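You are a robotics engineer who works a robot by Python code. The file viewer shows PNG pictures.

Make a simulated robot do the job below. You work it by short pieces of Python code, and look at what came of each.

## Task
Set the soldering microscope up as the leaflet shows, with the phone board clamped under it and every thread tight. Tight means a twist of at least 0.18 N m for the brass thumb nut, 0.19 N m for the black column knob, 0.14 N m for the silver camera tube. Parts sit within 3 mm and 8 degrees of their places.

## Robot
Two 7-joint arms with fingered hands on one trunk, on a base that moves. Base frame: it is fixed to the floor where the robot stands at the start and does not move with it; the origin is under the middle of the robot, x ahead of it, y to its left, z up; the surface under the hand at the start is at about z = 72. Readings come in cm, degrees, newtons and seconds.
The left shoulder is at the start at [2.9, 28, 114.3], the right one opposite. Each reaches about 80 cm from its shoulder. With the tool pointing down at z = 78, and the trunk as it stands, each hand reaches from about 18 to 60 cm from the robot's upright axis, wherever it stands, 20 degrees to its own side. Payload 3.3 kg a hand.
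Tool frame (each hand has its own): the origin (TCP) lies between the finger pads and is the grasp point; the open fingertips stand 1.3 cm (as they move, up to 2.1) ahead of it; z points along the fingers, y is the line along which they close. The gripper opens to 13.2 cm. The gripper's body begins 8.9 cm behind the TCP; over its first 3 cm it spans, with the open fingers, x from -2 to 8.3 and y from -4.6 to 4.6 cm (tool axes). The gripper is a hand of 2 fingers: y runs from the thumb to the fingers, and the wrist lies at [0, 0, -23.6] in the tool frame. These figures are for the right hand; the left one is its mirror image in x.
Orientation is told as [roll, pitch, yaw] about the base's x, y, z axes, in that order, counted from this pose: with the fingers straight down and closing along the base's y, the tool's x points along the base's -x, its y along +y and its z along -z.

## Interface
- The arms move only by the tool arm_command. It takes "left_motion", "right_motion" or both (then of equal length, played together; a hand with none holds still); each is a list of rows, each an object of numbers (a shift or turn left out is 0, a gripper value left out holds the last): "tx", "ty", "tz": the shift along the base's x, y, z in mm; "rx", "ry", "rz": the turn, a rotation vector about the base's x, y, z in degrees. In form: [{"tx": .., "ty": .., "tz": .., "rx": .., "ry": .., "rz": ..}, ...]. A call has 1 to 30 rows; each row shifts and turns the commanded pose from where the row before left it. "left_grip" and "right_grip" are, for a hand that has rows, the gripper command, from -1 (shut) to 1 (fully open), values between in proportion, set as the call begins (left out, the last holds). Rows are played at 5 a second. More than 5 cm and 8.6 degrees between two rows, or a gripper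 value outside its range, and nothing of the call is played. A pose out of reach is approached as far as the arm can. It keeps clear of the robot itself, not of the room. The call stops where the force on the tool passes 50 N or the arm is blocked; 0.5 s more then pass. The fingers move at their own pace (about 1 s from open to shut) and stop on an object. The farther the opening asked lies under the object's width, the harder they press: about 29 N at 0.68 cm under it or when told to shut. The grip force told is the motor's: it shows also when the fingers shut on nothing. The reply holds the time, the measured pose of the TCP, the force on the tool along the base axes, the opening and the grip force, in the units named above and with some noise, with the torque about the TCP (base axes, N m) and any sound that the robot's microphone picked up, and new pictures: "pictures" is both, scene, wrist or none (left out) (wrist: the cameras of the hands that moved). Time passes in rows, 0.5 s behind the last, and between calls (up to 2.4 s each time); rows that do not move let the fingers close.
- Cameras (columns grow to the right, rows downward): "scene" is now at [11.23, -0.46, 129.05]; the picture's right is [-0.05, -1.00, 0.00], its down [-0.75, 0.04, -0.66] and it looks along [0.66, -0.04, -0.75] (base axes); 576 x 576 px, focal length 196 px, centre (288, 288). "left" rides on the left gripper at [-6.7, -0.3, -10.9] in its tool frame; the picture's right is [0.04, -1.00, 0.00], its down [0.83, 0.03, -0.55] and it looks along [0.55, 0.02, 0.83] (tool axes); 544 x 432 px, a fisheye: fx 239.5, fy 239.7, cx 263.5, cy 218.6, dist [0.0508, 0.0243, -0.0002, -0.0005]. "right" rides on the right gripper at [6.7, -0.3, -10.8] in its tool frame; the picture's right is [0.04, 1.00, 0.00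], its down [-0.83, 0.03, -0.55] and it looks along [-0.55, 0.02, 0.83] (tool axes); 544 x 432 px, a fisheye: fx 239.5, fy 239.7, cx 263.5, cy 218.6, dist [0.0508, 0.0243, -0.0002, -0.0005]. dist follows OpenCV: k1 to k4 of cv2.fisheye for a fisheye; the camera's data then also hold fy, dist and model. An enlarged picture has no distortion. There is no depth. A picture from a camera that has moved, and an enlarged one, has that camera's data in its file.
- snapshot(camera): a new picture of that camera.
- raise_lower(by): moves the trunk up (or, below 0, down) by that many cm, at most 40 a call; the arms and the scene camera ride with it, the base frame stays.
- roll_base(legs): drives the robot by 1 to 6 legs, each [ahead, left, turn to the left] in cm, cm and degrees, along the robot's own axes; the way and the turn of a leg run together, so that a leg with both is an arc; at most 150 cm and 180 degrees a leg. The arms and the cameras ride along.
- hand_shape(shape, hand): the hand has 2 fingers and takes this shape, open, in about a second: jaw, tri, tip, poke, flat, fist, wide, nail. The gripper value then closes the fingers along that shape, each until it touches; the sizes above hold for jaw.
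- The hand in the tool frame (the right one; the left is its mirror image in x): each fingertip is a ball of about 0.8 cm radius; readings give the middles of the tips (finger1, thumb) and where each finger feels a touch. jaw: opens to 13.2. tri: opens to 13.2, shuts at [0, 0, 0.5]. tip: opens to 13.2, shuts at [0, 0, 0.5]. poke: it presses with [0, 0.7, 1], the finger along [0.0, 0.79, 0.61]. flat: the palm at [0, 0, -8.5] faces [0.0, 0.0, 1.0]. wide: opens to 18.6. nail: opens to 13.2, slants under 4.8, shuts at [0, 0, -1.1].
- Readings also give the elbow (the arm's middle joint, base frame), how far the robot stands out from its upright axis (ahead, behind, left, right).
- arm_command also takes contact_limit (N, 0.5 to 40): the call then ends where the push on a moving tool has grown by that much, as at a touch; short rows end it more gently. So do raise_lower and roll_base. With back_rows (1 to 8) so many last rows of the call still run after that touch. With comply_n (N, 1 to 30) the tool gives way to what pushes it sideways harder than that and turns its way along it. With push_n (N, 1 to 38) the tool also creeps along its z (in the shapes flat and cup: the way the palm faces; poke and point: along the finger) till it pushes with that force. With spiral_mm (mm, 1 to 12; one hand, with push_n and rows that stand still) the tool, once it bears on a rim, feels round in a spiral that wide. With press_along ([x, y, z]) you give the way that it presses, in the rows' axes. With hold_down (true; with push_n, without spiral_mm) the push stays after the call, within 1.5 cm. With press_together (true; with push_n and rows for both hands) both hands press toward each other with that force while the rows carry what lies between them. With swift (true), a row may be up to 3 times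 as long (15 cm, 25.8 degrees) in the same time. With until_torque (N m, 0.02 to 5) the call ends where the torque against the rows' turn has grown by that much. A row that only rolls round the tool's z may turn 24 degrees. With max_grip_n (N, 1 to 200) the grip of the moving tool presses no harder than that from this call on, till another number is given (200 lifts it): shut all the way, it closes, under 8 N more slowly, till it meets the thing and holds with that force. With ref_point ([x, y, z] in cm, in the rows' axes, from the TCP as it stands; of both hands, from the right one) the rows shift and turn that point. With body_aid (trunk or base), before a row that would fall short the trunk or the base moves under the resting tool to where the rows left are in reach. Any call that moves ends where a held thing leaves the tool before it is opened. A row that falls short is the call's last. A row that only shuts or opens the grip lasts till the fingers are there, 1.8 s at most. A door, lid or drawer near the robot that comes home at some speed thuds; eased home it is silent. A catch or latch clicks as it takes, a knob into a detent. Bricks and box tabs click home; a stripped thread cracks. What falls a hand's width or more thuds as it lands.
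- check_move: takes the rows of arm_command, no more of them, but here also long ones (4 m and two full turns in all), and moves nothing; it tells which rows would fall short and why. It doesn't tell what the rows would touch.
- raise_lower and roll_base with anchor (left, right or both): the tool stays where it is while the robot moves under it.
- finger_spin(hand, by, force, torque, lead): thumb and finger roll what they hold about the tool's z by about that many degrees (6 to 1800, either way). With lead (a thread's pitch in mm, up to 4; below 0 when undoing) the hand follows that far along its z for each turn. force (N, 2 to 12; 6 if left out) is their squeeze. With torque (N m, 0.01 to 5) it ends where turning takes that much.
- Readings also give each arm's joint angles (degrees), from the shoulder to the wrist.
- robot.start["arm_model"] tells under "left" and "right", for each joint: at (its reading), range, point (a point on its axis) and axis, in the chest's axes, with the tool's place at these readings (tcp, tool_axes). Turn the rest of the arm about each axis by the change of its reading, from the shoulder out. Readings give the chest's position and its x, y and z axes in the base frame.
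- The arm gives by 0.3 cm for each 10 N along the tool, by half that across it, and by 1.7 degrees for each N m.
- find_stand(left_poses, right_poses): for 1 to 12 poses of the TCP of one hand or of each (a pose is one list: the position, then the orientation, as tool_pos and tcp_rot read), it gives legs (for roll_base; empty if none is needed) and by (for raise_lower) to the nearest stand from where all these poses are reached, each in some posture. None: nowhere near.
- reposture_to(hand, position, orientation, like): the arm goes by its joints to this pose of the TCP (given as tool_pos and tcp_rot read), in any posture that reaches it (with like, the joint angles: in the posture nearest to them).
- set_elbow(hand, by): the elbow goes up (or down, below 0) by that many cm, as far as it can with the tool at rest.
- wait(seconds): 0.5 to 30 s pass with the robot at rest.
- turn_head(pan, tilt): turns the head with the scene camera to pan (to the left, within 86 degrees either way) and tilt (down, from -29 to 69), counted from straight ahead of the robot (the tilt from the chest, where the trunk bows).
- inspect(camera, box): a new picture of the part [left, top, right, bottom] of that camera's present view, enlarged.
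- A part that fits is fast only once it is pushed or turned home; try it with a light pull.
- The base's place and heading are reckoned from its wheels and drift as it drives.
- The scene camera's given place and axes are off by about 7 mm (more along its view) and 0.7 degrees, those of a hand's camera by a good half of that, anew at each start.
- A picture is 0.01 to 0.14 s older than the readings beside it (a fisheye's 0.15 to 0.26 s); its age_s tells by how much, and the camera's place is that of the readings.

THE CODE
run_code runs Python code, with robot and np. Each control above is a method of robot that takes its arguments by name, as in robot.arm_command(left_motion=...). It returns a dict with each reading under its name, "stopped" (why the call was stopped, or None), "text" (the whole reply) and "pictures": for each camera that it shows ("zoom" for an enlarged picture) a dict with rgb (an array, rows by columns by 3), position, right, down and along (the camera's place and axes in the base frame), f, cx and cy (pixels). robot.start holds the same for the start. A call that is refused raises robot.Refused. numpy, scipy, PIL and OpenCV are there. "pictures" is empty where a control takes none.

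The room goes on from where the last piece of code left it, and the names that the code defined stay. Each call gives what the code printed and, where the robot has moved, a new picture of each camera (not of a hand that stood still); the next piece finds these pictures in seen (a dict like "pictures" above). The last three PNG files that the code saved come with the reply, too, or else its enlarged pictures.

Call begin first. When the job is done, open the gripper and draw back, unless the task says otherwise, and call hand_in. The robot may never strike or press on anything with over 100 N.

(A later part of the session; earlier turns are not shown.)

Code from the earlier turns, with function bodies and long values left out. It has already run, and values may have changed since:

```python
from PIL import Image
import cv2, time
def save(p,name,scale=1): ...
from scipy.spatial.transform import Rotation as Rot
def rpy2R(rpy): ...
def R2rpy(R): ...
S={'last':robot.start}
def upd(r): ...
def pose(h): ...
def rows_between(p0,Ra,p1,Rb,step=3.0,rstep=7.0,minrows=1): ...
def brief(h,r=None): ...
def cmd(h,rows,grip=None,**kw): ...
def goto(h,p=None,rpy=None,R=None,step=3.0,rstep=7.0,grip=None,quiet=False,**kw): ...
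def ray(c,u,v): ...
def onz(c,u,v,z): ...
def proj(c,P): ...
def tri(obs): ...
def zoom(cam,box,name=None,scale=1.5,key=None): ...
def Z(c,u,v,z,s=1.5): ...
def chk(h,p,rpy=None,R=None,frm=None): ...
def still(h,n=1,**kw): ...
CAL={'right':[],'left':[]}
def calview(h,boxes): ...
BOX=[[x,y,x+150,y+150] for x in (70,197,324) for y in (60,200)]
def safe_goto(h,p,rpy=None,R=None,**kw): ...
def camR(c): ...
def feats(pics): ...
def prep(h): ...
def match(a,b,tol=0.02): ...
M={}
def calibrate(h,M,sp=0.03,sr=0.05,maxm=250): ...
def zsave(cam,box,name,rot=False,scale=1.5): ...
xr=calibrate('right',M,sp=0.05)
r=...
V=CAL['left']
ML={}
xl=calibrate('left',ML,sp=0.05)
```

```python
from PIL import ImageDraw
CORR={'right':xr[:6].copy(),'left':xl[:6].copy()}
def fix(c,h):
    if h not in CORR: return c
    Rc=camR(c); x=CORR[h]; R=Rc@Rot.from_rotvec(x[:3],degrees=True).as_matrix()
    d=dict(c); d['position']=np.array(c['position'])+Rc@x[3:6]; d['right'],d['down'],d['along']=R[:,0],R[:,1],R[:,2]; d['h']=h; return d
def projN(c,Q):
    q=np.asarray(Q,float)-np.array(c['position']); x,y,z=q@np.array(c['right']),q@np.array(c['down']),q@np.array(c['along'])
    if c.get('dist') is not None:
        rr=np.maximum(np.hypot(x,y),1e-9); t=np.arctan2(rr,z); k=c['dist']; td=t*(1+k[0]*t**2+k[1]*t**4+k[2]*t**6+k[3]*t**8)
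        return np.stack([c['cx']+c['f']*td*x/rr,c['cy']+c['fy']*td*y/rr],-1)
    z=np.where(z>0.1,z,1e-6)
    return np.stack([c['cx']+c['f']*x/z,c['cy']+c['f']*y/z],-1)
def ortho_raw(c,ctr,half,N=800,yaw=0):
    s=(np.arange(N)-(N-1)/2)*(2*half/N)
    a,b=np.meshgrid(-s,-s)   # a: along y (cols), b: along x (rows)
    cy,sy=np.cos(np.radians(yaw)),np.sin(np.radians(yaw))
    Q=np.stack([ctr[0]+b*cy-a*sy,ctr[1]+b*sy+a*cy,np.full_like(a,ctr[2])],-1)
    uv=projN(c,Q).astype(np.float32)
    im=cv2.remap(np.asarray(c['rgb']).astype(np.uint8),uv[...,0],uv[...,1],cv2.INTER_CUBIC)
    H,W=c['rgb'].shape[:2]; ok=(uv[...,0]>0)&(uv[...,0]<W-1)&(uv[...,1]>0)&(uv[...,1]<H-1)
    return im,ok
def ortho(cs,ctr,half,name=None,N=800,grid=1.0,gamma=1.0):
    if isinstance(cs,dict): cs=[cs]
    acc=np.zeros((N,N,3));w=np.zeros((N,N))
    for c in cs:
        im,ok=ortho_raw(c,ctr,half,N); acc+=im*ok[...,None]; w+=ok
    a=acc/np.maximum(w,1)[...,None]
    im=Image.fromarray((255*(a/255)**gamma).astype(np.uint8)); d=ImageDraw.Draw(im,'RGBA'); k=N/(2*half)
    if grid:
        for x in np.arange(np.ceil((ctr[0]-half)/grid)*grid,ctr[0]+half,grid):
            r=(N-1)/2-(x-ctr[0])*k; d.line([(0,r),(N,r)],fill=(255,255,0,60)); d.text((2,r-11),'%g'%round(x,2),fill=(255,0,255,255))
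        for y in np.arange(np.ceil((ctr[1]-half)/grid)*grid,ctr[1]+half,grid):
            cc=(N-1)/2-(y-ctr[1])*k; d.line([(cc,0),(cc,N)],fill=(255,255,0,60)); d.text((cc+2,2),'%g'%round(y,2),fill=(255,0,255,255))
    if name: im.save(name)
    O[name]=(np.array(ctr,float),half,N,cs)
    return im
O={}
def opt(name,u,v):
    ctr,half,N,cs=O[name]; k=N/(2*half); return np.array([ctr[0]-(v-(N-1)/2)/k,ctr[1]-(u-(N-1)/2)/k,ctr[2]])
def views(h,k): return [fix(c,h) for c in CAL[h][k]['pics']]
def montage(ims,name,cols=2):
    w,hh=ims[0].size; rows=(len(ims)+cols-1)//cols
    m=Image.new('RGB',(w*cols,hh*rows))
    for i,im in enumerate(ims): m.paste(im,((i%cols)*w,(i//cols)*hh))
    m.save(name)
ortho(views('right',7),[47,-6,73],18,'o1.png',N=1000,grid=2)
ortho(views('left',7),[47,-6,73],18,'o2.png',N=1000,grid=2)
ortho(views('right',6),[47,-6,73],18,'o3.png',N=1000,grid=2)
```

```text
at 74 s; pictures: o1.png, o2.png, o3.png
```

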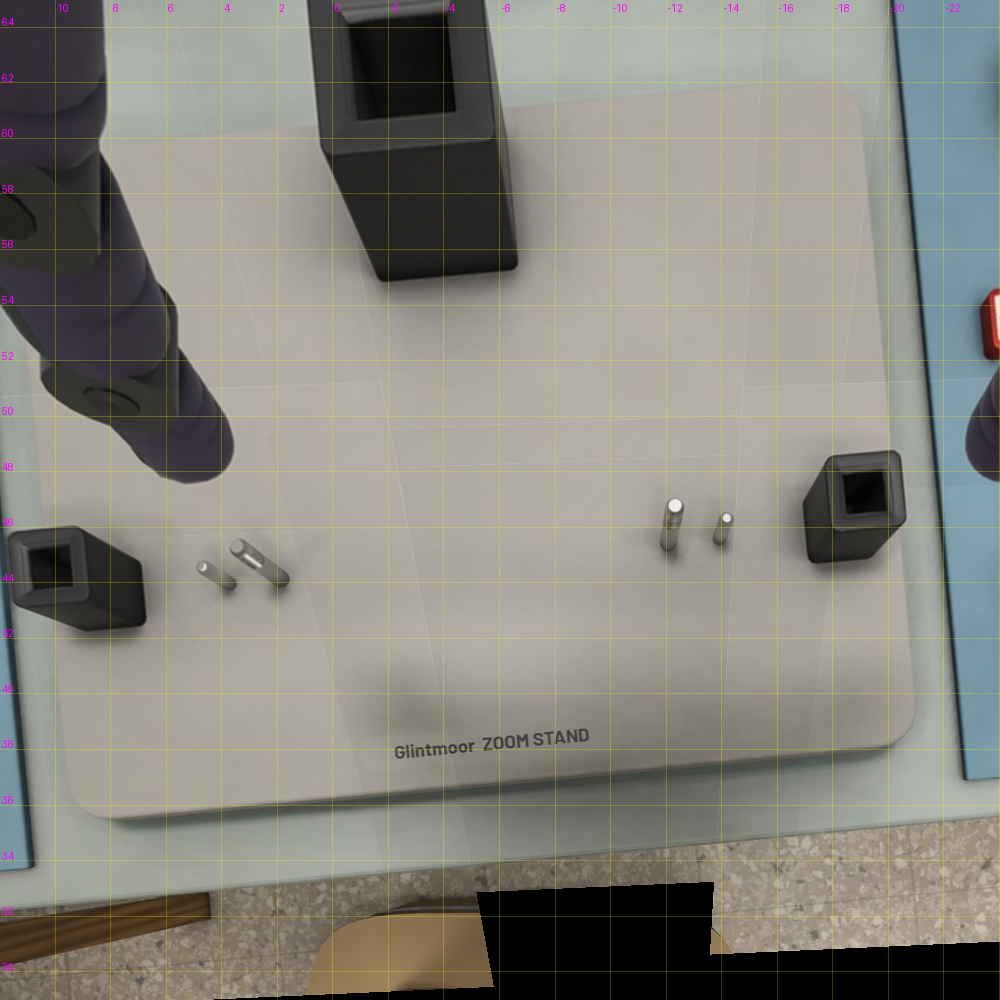

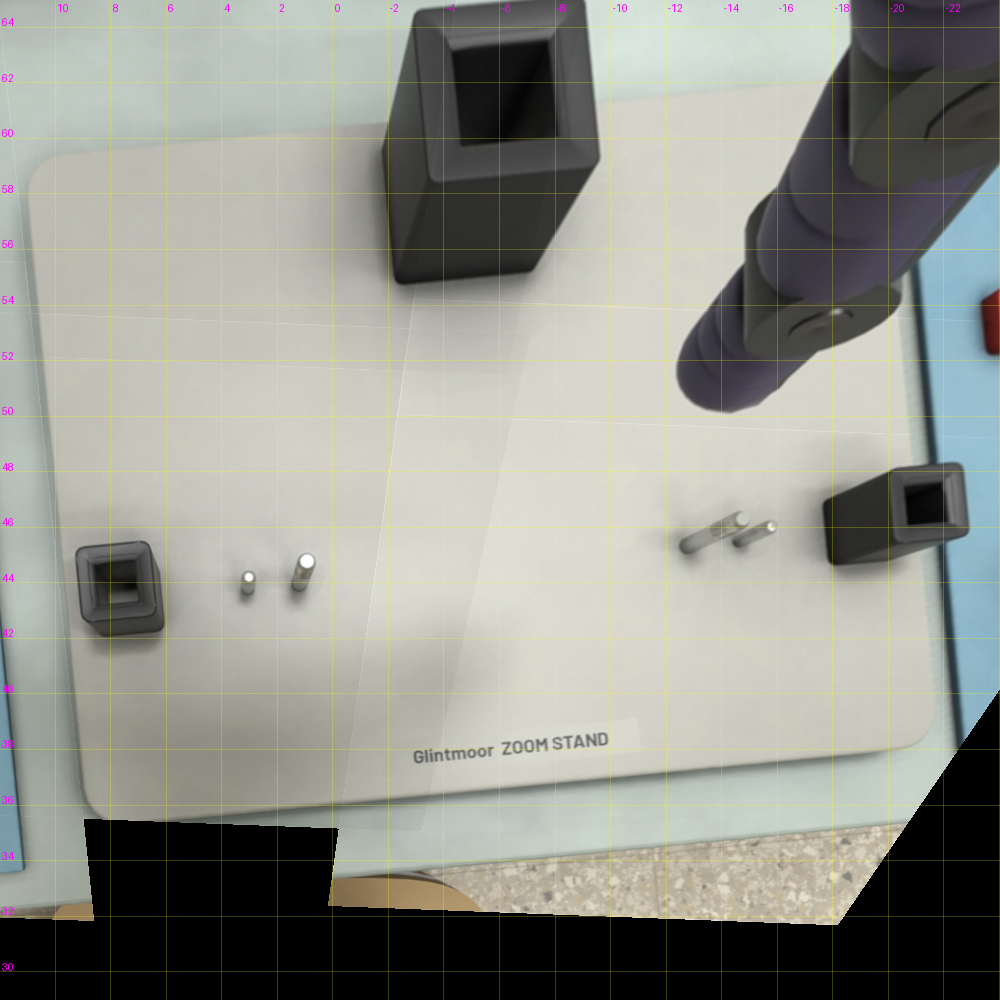

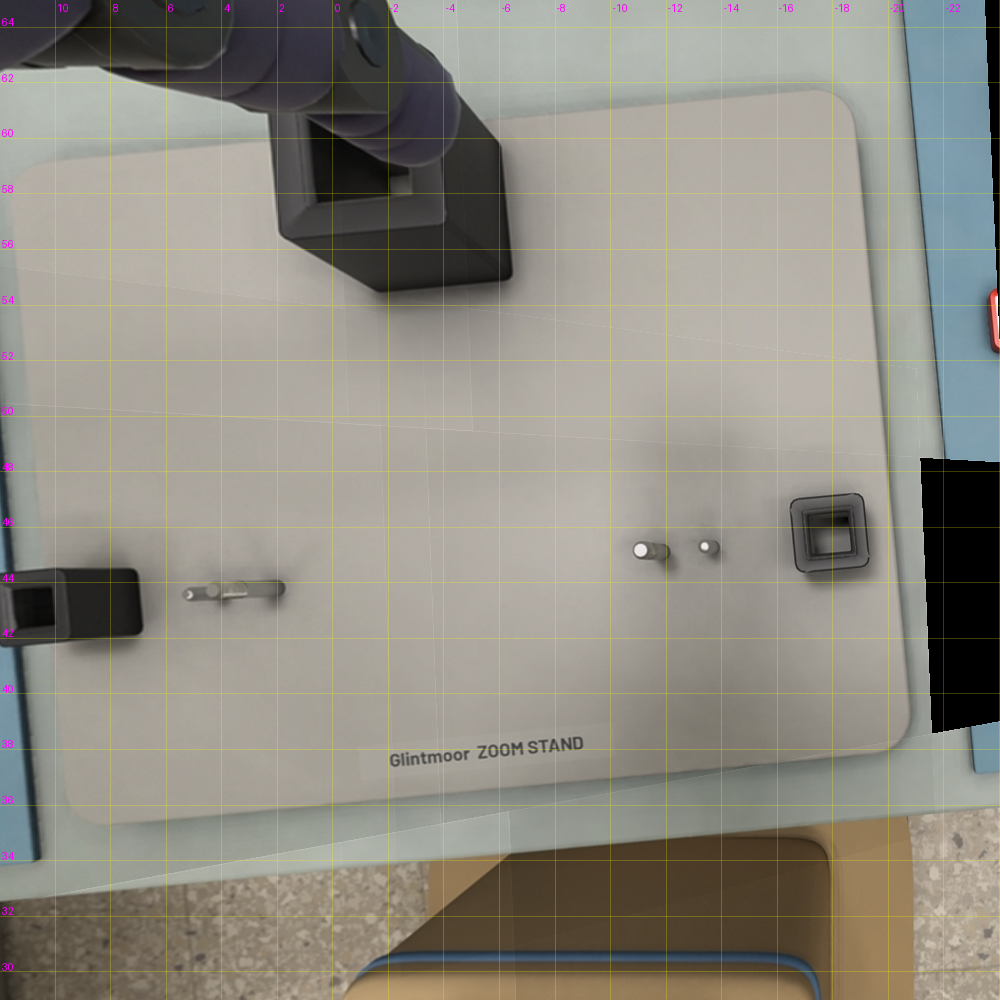

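```python
def otri(*obs):
    A=np.zeros((3,3));b=np.zeros(3);rs=[]
    for name,u,v in obs:
        o=np.array(O[name][3][0]['position']); d=opt(name,u,v)-o; d/=np.linalg.norm(d)
        Mx=np.eye(3)-np.outer(d,d);A+=Mx;b+=Mx@o;rs.append((o,Mx))
    Pp=np.linalg.solve(A,b); return Pp,[round(float(np.linalg.norm(Mx@(Pp-o))),3) for o,Mx in rs]
a,b,c='o1.png','o2.png','o3.png'
print('studR',otri((a,675.5,505.5),(b,741,519),(c,640.5,550)))
print('pinR',otri((a,726.5,517.5),(b,771,526),(c,705,546.5)))
print('studL',otri((a,237.5,546.5),(b,307,561),(c,213,591)))
print('pinL',otri((a,202,566),(b,249,576.5),(c,188,594.5)))
print('textG',otri((a,395,752),(b,413.5,757),(c,390,761)))
print('textD',otri((a,589,735),(b,608,739),(c,583,743)))
print('sock FL top',otri((a,322,153),(b,429,181),(c,280,235)))
print('sock FR top',otri((a,494,139),(b,599,162),(c,446,222)))
print('sock FL base',otri((a,379,281),(b,396,284),(c,379,292)))
print('sock FR base',otri((a,517,269),(b,535,271),(c,512,280)))
print('lampR top FR',otri((a,906,524),(b,969,535),(c,869,566)))
print('lampR top BL',otri((a,826,456),(b,889,468),(c,790,499)))
print('mat corner',otri((a,964,779),(c,975,773)))
print('mat corner L',otri((a,33,867),(b,23,870),(c,39,860)))
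```

```text
studR (array([ 45.049, -12.069,  76.721]), [0.054, 0.046, 0.046])
pinR (array([ 45.208, -13.842,  75.553]), [0.079, 0.049, 0.047])
studL (array([43.772,  1.316, 76.708]), [0.036, 0.042, 0.04])
pinL (array([43.615,  3.093, 75.544]), [0.052, 0.059, 0.052])
textG (array([37.78 , -2.625, 74.019]), [0.053, 0.071, 0.058])
textD (array([38.392, -9.33 , 74.024]), [0.065, 0.073, 0.071])
sock FL top (array([54.189, -1.998, 78.36 ]), [0.065, 0.052, 0.059])
sock FR top (array([54.603, -6.837, 78.393]), [0.087, 0.066, 0.031])
sock FL base (array([54.199, -2.059, 73.815]), [0.105, 0.037, 0.08])
sock FR base (array([54.534, -6.837, 73.976]), [0.071, 0.04, 0.037])
lampR top FR (array([ 44.563, -19.202,  76.592]), [0.091, 0.062, 0.043])
lampR top BL (array([ 46.656, -16.729,  76.591]), [0.081, 0.058, 0.048])
mat corner (array([ 36.965, -23.218,  72.11 ]), [0.053, 0.053])
mat corner L (array([33.674, 11.387, 72.257]), [0.064, 0.117, 0.07])
at 74 s; pictures: none, as the robot has not moved
```

```python
ortho(views('right',0),[62,-28,72.2],30,'o1.png',N=1100,grid=5)
ortho(views('right',2),[62,-28,72.2],30,'o2.png',N=1100,grid=5)
ortho(views('left',9),[62,-28,72.2],30,'o3.png',N=1100,grid=5)
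```

```text
at 74 s; pictures: o1.png, o2.png, o3.png
```

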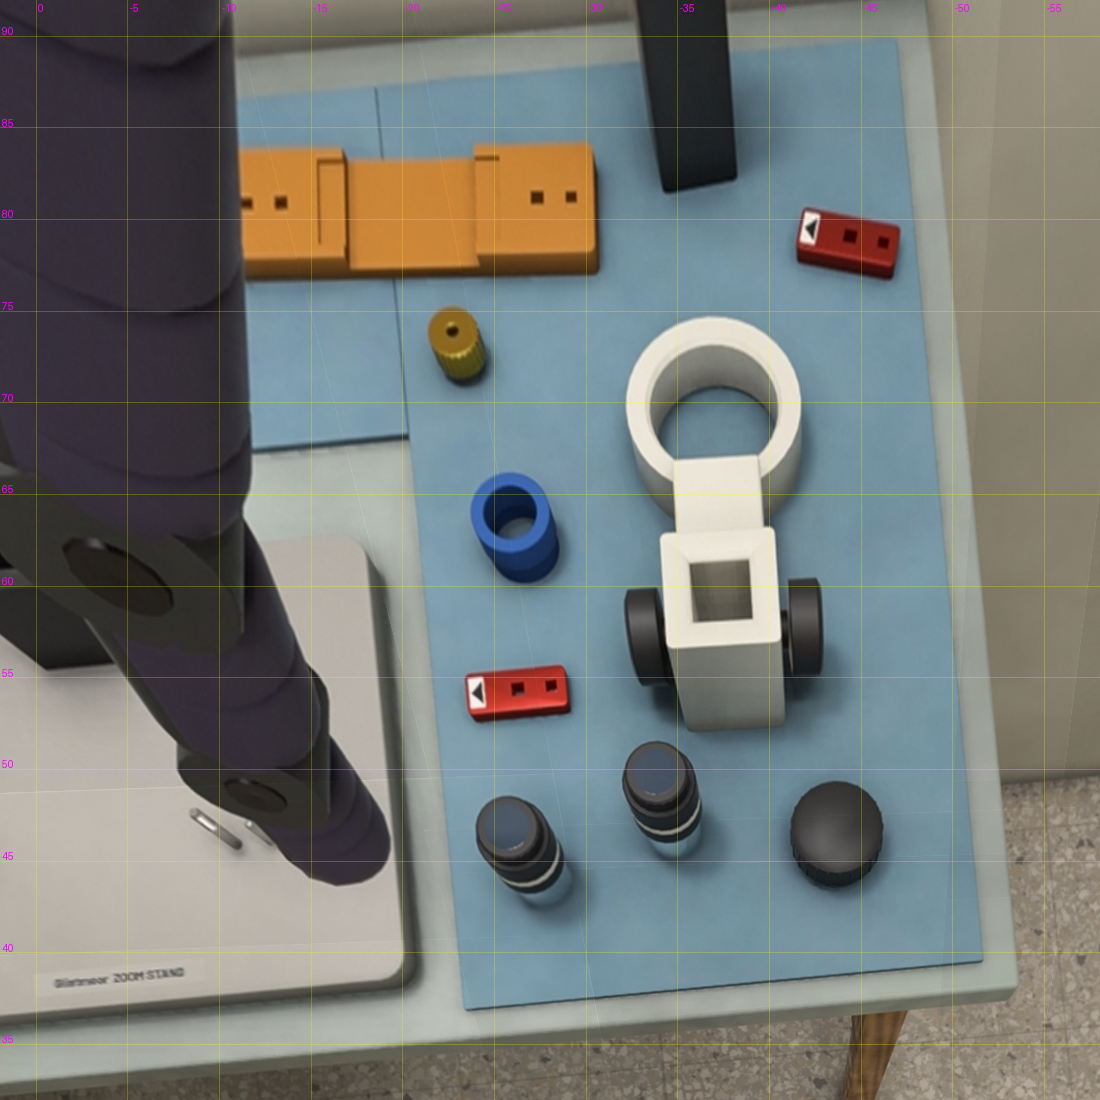

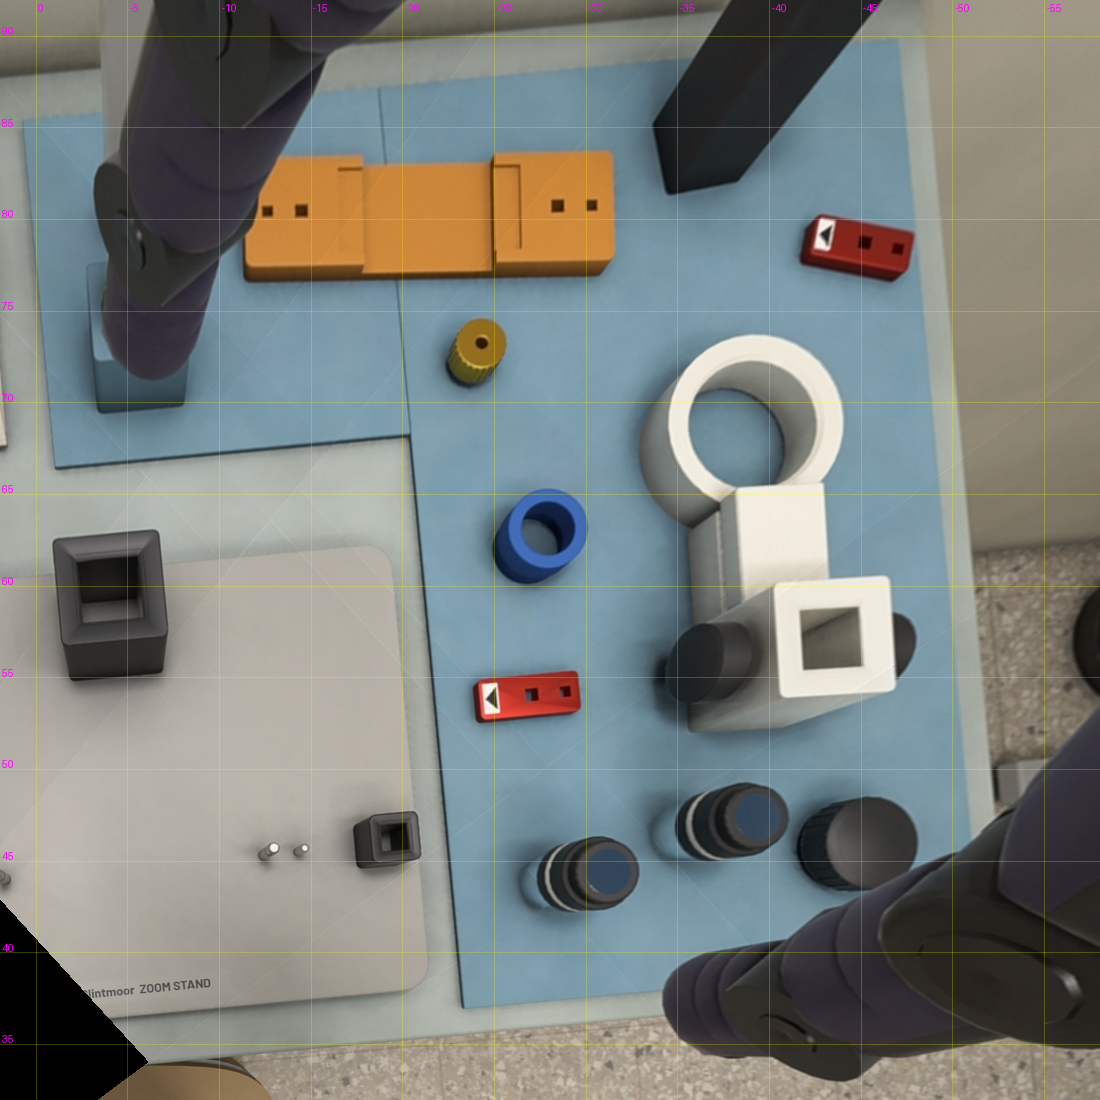

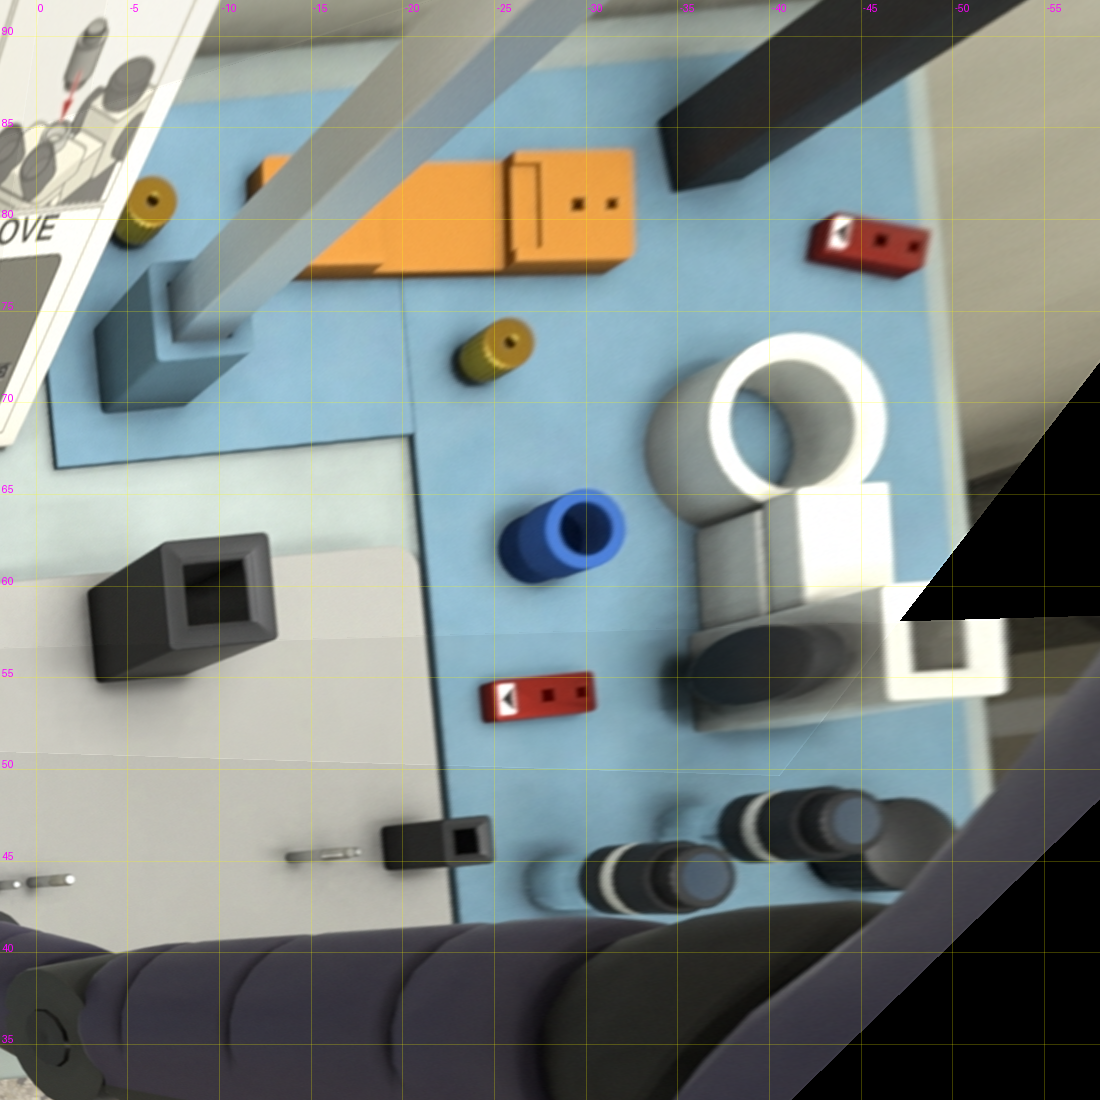

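```python
a,b,c='o1.png','o2.png','o3.png'
def pr(n,*obs):
    Pp,e=otri(*obs); print(n,Pp,e); return Pp
pr('tray holeR1',(a,537,197),(b,557.5,206),(c,577.5,204))
pr('tray holeR2',(a,571,196.5),(b,592,205),(c,612,203))
pr('tray holeL1',(a,281,202.5),(b,301.5,210.5))
pr('nut1 hole',(a,452,330),(b,481.5,343),(c,510,342))
pr('clamp2 h1',(a,850,236),(b,865,242.5),(c,881,240))
pr('clamp2 h2',(a,883,242),(b,898,248.5),(c,914,246.5))
pr('clamp1 h1',(a,517.5,688.5),(b,531.5,694.5),(c,548,695))
pr('clamp1 h2',(a,551,685.5),(b,565,691.5),(c,581.5,692))
pr('cup top',(a,510,512),(b,548,528),(c,587,528))
pr('ring top',(a,714,404),(b,756,421),(c,798,420))
pr('focus top',(a,721,589),(b,832,637),(c,941,640))
pr('arm top corner',(a,759,456),(b,823,484),(c,889,483))
pr('eye1',(a,506,823),(b,609,871),(c,708,877))
pr('eye2',(a,657,768),(b,759,817),(c,857,821))
pr('knob',(a,837,826),(b,868,842))
ortho(views('left',9),[50,28,72.2],22,'o1.png',N=1100,grid=2)
ortho(views('left',4),[50,28,72.2],22,'o2.png',N=1100,grid=2)
ortho(views('left',2),[50,28,72.2],22,'o3.png',N=1100,grid=2)
```

```text
tray holeR1 [ 79.561 -27.749  73.386] [0.011, 0.031, 0.043]
tray holeR2 [ 79.596 -29.556  73.395] [0.024, 0.026, 0.048]
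tray holeL1 [ 79.274 -14.186  73.38 ] [0.008, 0.008]
nut1 hole [ 71.865 -23.487  73.902] [0.011, 0.03, 0.032]
clamp2 h1 [ 77.949 -44.351  73.068] [0.022, 0.037, 0.059]
clamp2 h2 [ 77.615 -46.11   73.072] [0.017, 0.031, 0.048]
clamp1 h1 [ 53.766 -26.578  73.09 ] [0.031, 0.053, 0.047]
clamp1 h2 [ 53.927 -28.366  73.087] [0.03, 0.052, 0.047]
cup top [ 61.89  -26.701  74.402] [0.042, 0.055, 0.061]
ring top [ 67.307 -37.269  74.55 ] [0.042, 0.035, 0.064]
focus top [ 54.781 -38.013  77.851] [0.031, 0.081, 0.07]
arm top corner [ 63.352 -39.652  75.712] [0.033, 0.08, 0.083]
eye1 [ 43.873 -27.772  77.556] [0.066, 0.076, 0.073]
eye2 [ 46.484 -34.919  77.481] [0.096, 0.083, 0.046]
knob [ 45.828 -43.605  73.969] [0.051, 0.051]
at 74 s; pictures: o1.png, o2.png, o3.png
```

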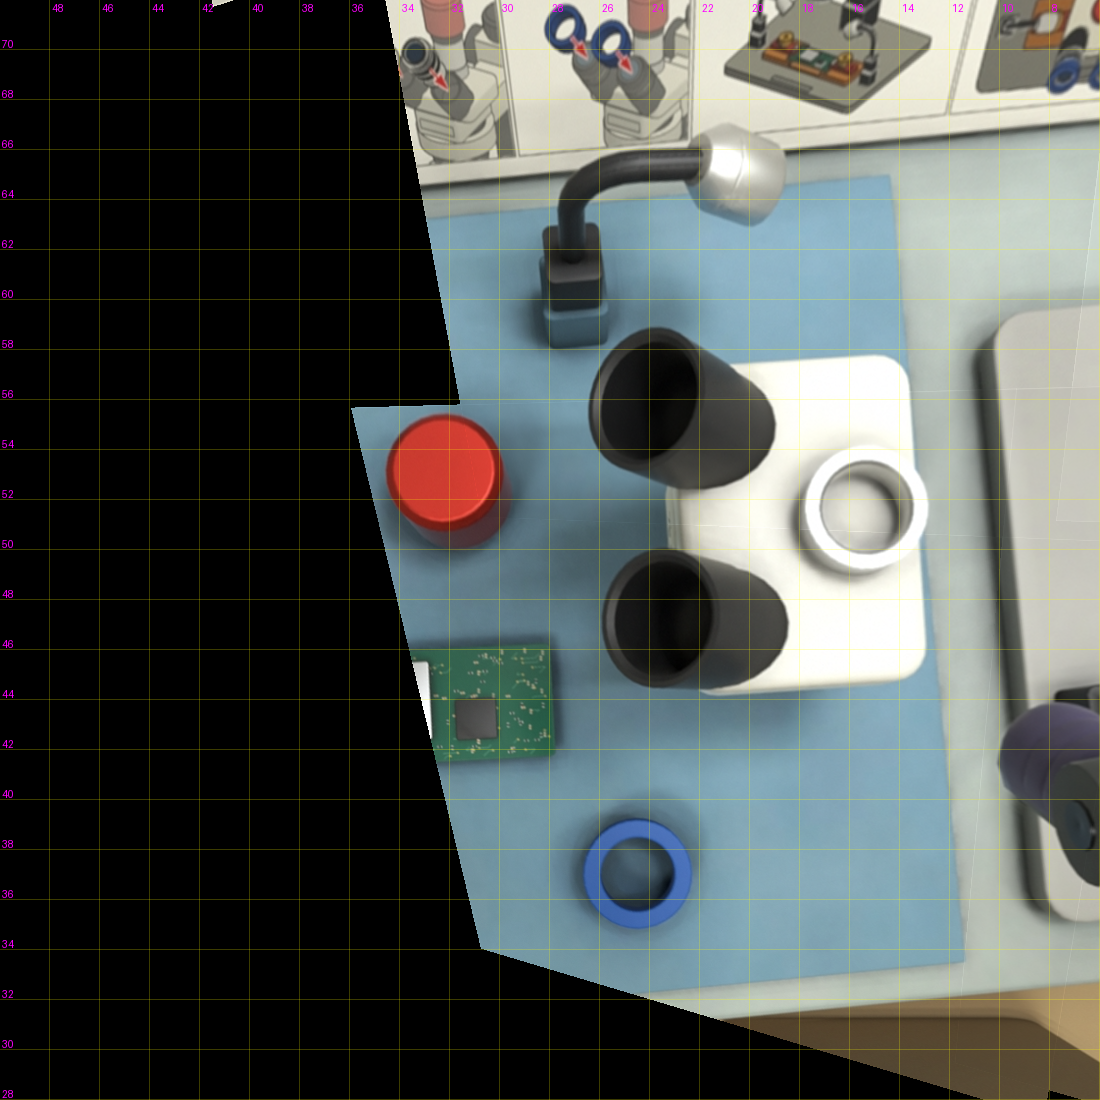

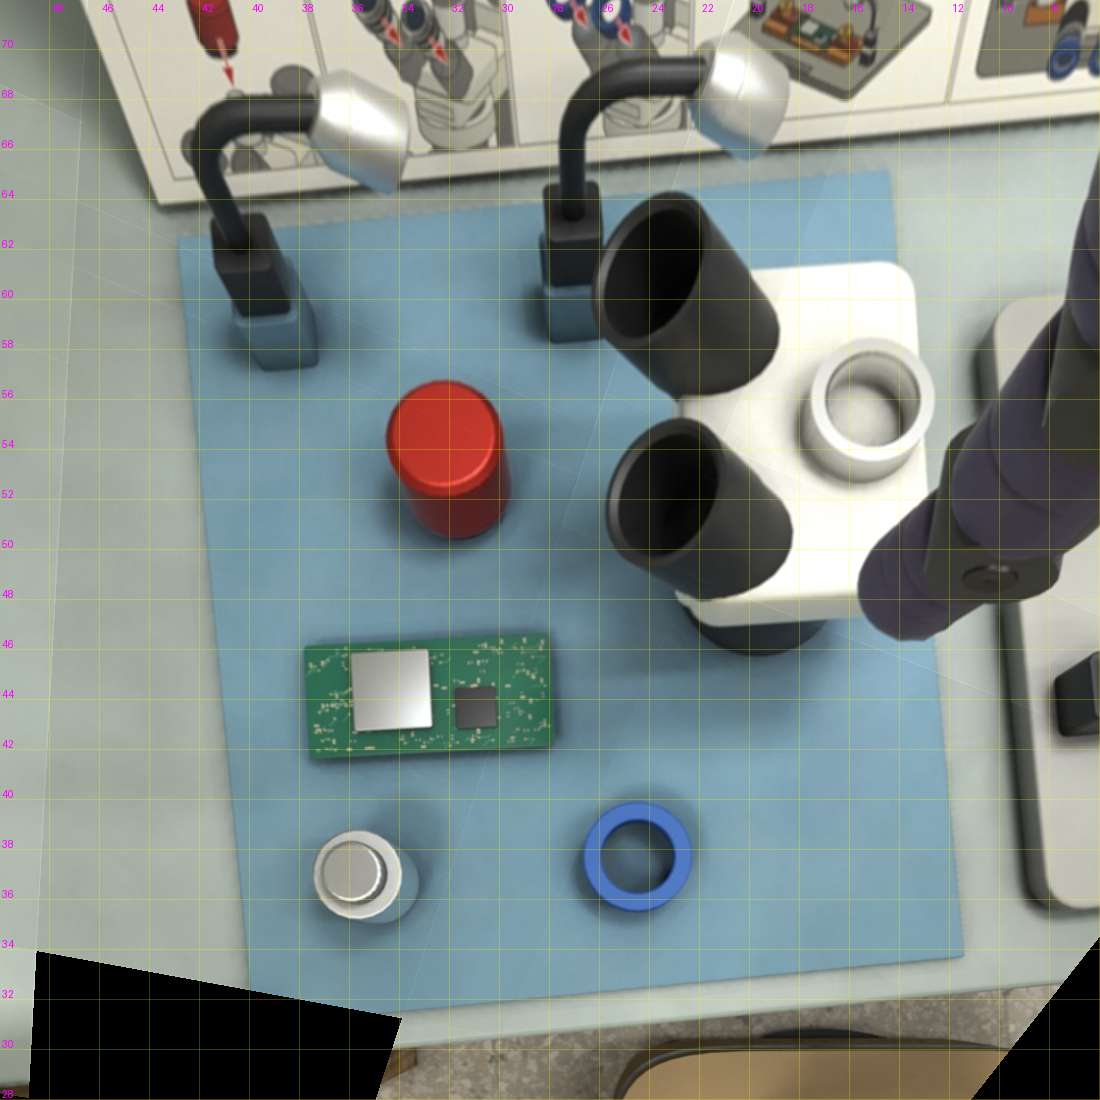

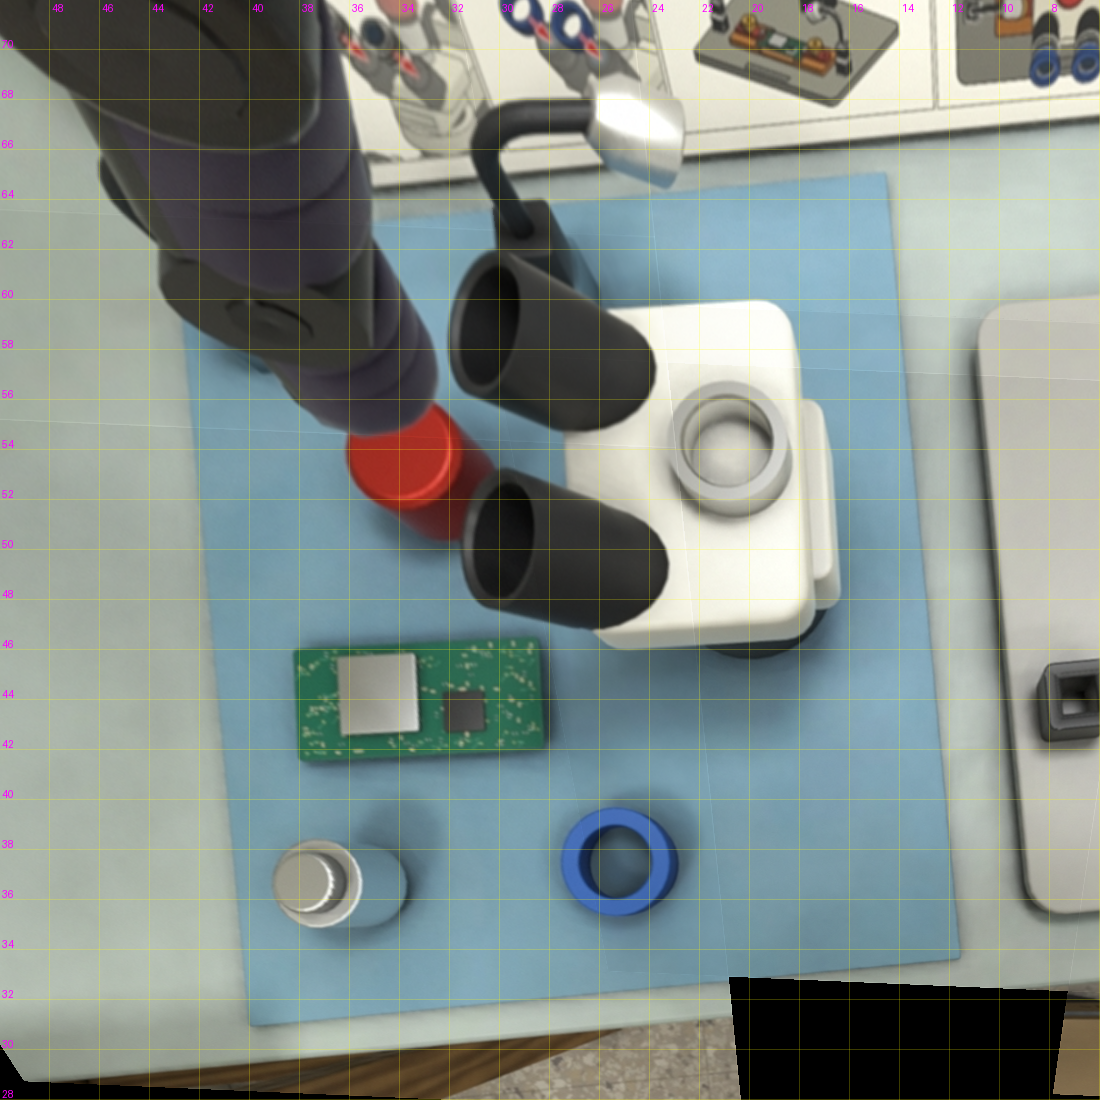

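```python
a,b,c='o1.png','o2.png','o3.png'
pr('cap',(a,444,468),(b,444,433),(c,401,453))
pr('cupL',(a,637.5,873),(b,637,856),(c,616,861))
pr('tube top',(b,351,870),(c,303,881))
pr('pcb BR',(a,551,645),(b,549,633),(c,539,638))
pr('pcb FR',(a,555,756),(b,554,746),(c,545,749))
pr('pcb BL',(b,304,647),(c,294,650))
pr('pcb FL',(b,310,758),(c,300,760))
pr('port',(a,866,507),(b,873,400),(c,729,440))
pr('lamp2 blocktop',(a,572,245),(b,572,205),(c,522,223))
pr('ocF',(a,658,617),(b,665,489),(c,499,539))
pr('ocB',(a,645,395),(b,648,265),(c,485,324))
upd(robot.turn_head(pan=0,tilt=50))
cs=[fix(robot.snapshot(camera='right')['pictures']['right'],'right')]
p=zsave('right',[300,0,544,244],'r1.png')
ortho(views('right',6),[15,-5,70],35,'o1.png',N=900,grid=5)
ortho(views('right',0),[15,-5,70],35,'o2.png',N=900,grid=5)
```

```text
cap [51.765 31.391 76.949] [0.059, 0.076, 0.133]
cupL [37.402 24.565 74.68 ] [0.032, 0.037, 0.021]
tube top [36.584 34.515 77.405] [0.005, 0.005]
pcb BR [46.057 27.874 73.666] [0.052, 0.081, 0.038]
pcb FR [41.791 27.714 73.471] [0.049, 0.051, 0.037]
pcb BL [45.653 37.417 73.436] [0.005, 0.005]
pcb FL [41.385 37.2   73.402] [0.008, 0.008]
port [48.717 18.473 83.785] [0.038, 0.025, 0.04]
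lamp2 blocktop [59.345 26.908 77.464] [0.023, 0.026, 0.014]
ocF [45.437 24.29  85.273] [0.035, 0.051, 0.038]
ocB [51.233 24.684 85.209] [0.034, 0.07, 0.071]
at 75 s; pictures: scene, r1.png, o1.png, o2.png
```

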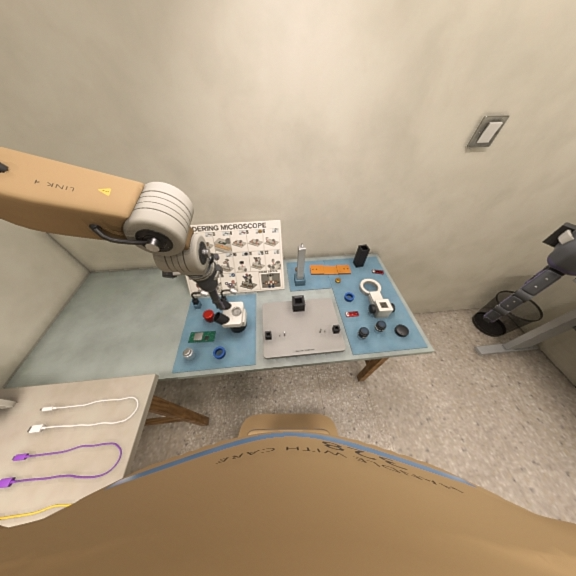

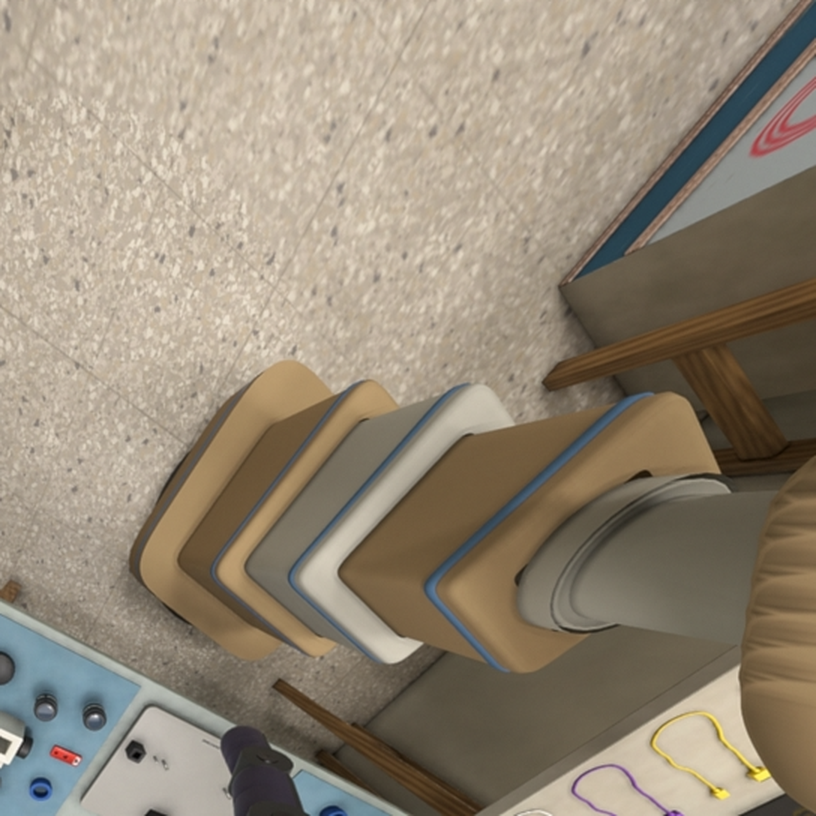

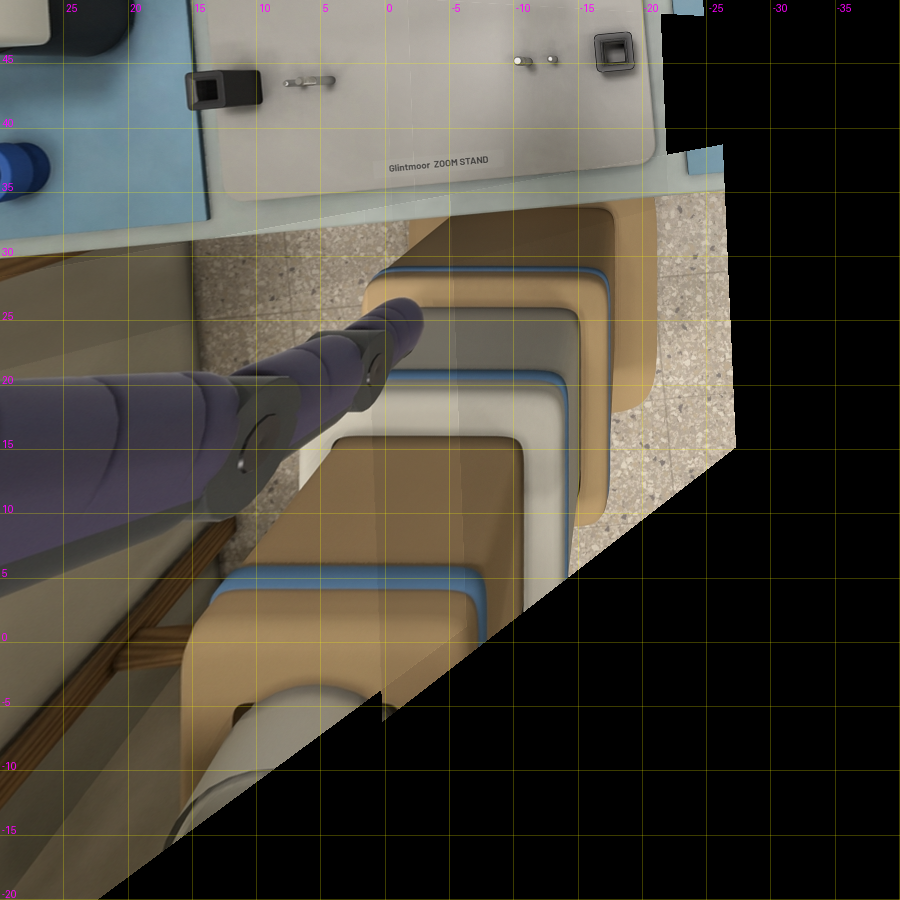

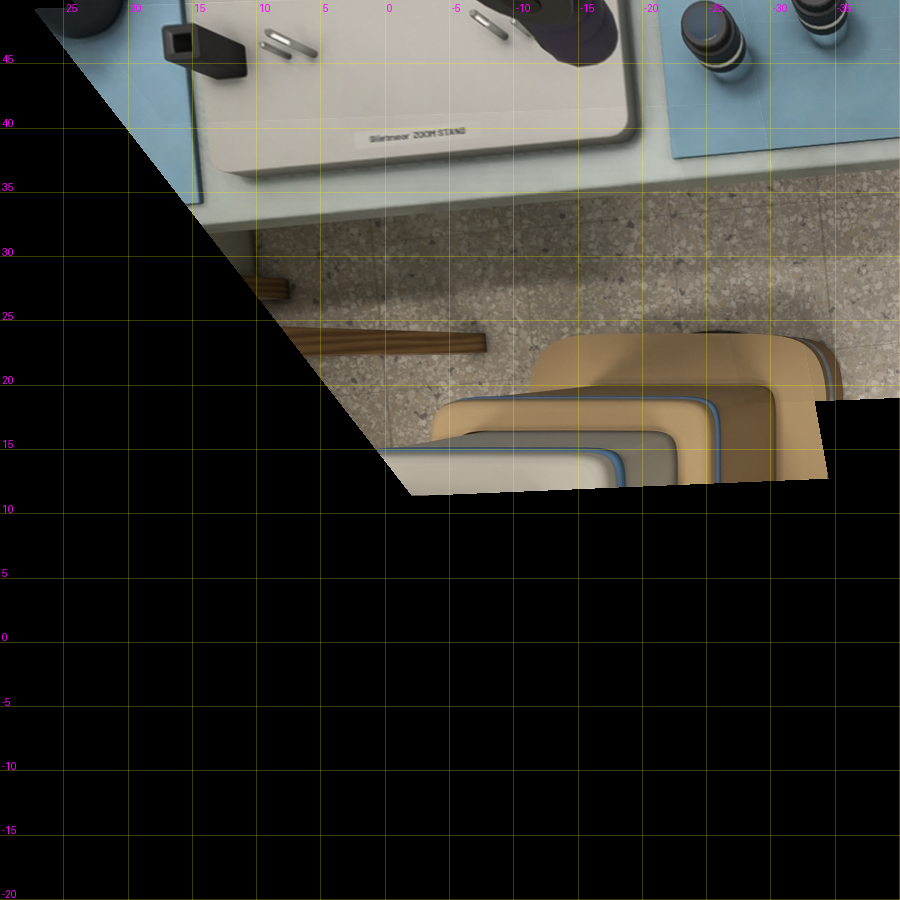

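```python
a,b='o1.png','o2.png'
pr('white',(a,563,375),(b,620,453))
pr('tan1',(a,606,272),(b,715,402))
pr('tan1 foot',(a,611,211),(b,772,388))
pr('white foot',(a,576,311),(b,674,434))
# top stage by symmetry
o=np.array(O[a][3][0]['position'])
for z in (70,72,74,76,78):
    f=lambda u,v:(o+(opt(a,u,v)-o)*(z-o[2])/(70-o[2]))
    print(z,f(480,572),f(222,575))
zoom('scene',[330,320,450,440],'s1.png')
sc=robot.snapshot(camera='scene')['pictures']['scene']
print(onz(sc,360,379,0),onz(sc,208,423,0),onz(sc,478,351,0))
```

```text
white [ 12.637 -12.163  59.148] [0.051, 0.051]
tan1 [ 16.216 -15.912  44.821] [0.015, 0.015]
tan1 foot [ 16.046 -15.72   19.656] [0.104, 0.104]
white foot [ 12.688 -12.182  47.915] [0.13, 0.13]
70 [ 5.472 -7.372 70.   ] [ 5.239 12.694 70.   ]
72 [ 7.961 -8.098 72.   ] [ 7.742 10.689 72.   ]
74 [10.45  -8.824 74.   ] [10.246  8.684 74.   ]
76 [12.938 -9.55  76.   ] [12.75   6.679 76.   ]
78 [ 15.427 -10.276  78.   ] [15.253  4.673 78.   ]
[ 47.683 -48.871   0.   ] [22.889 47.941  0.   ] [  67.246 -141.008    0.   ]
at 75 s; pictures: s1.png
```

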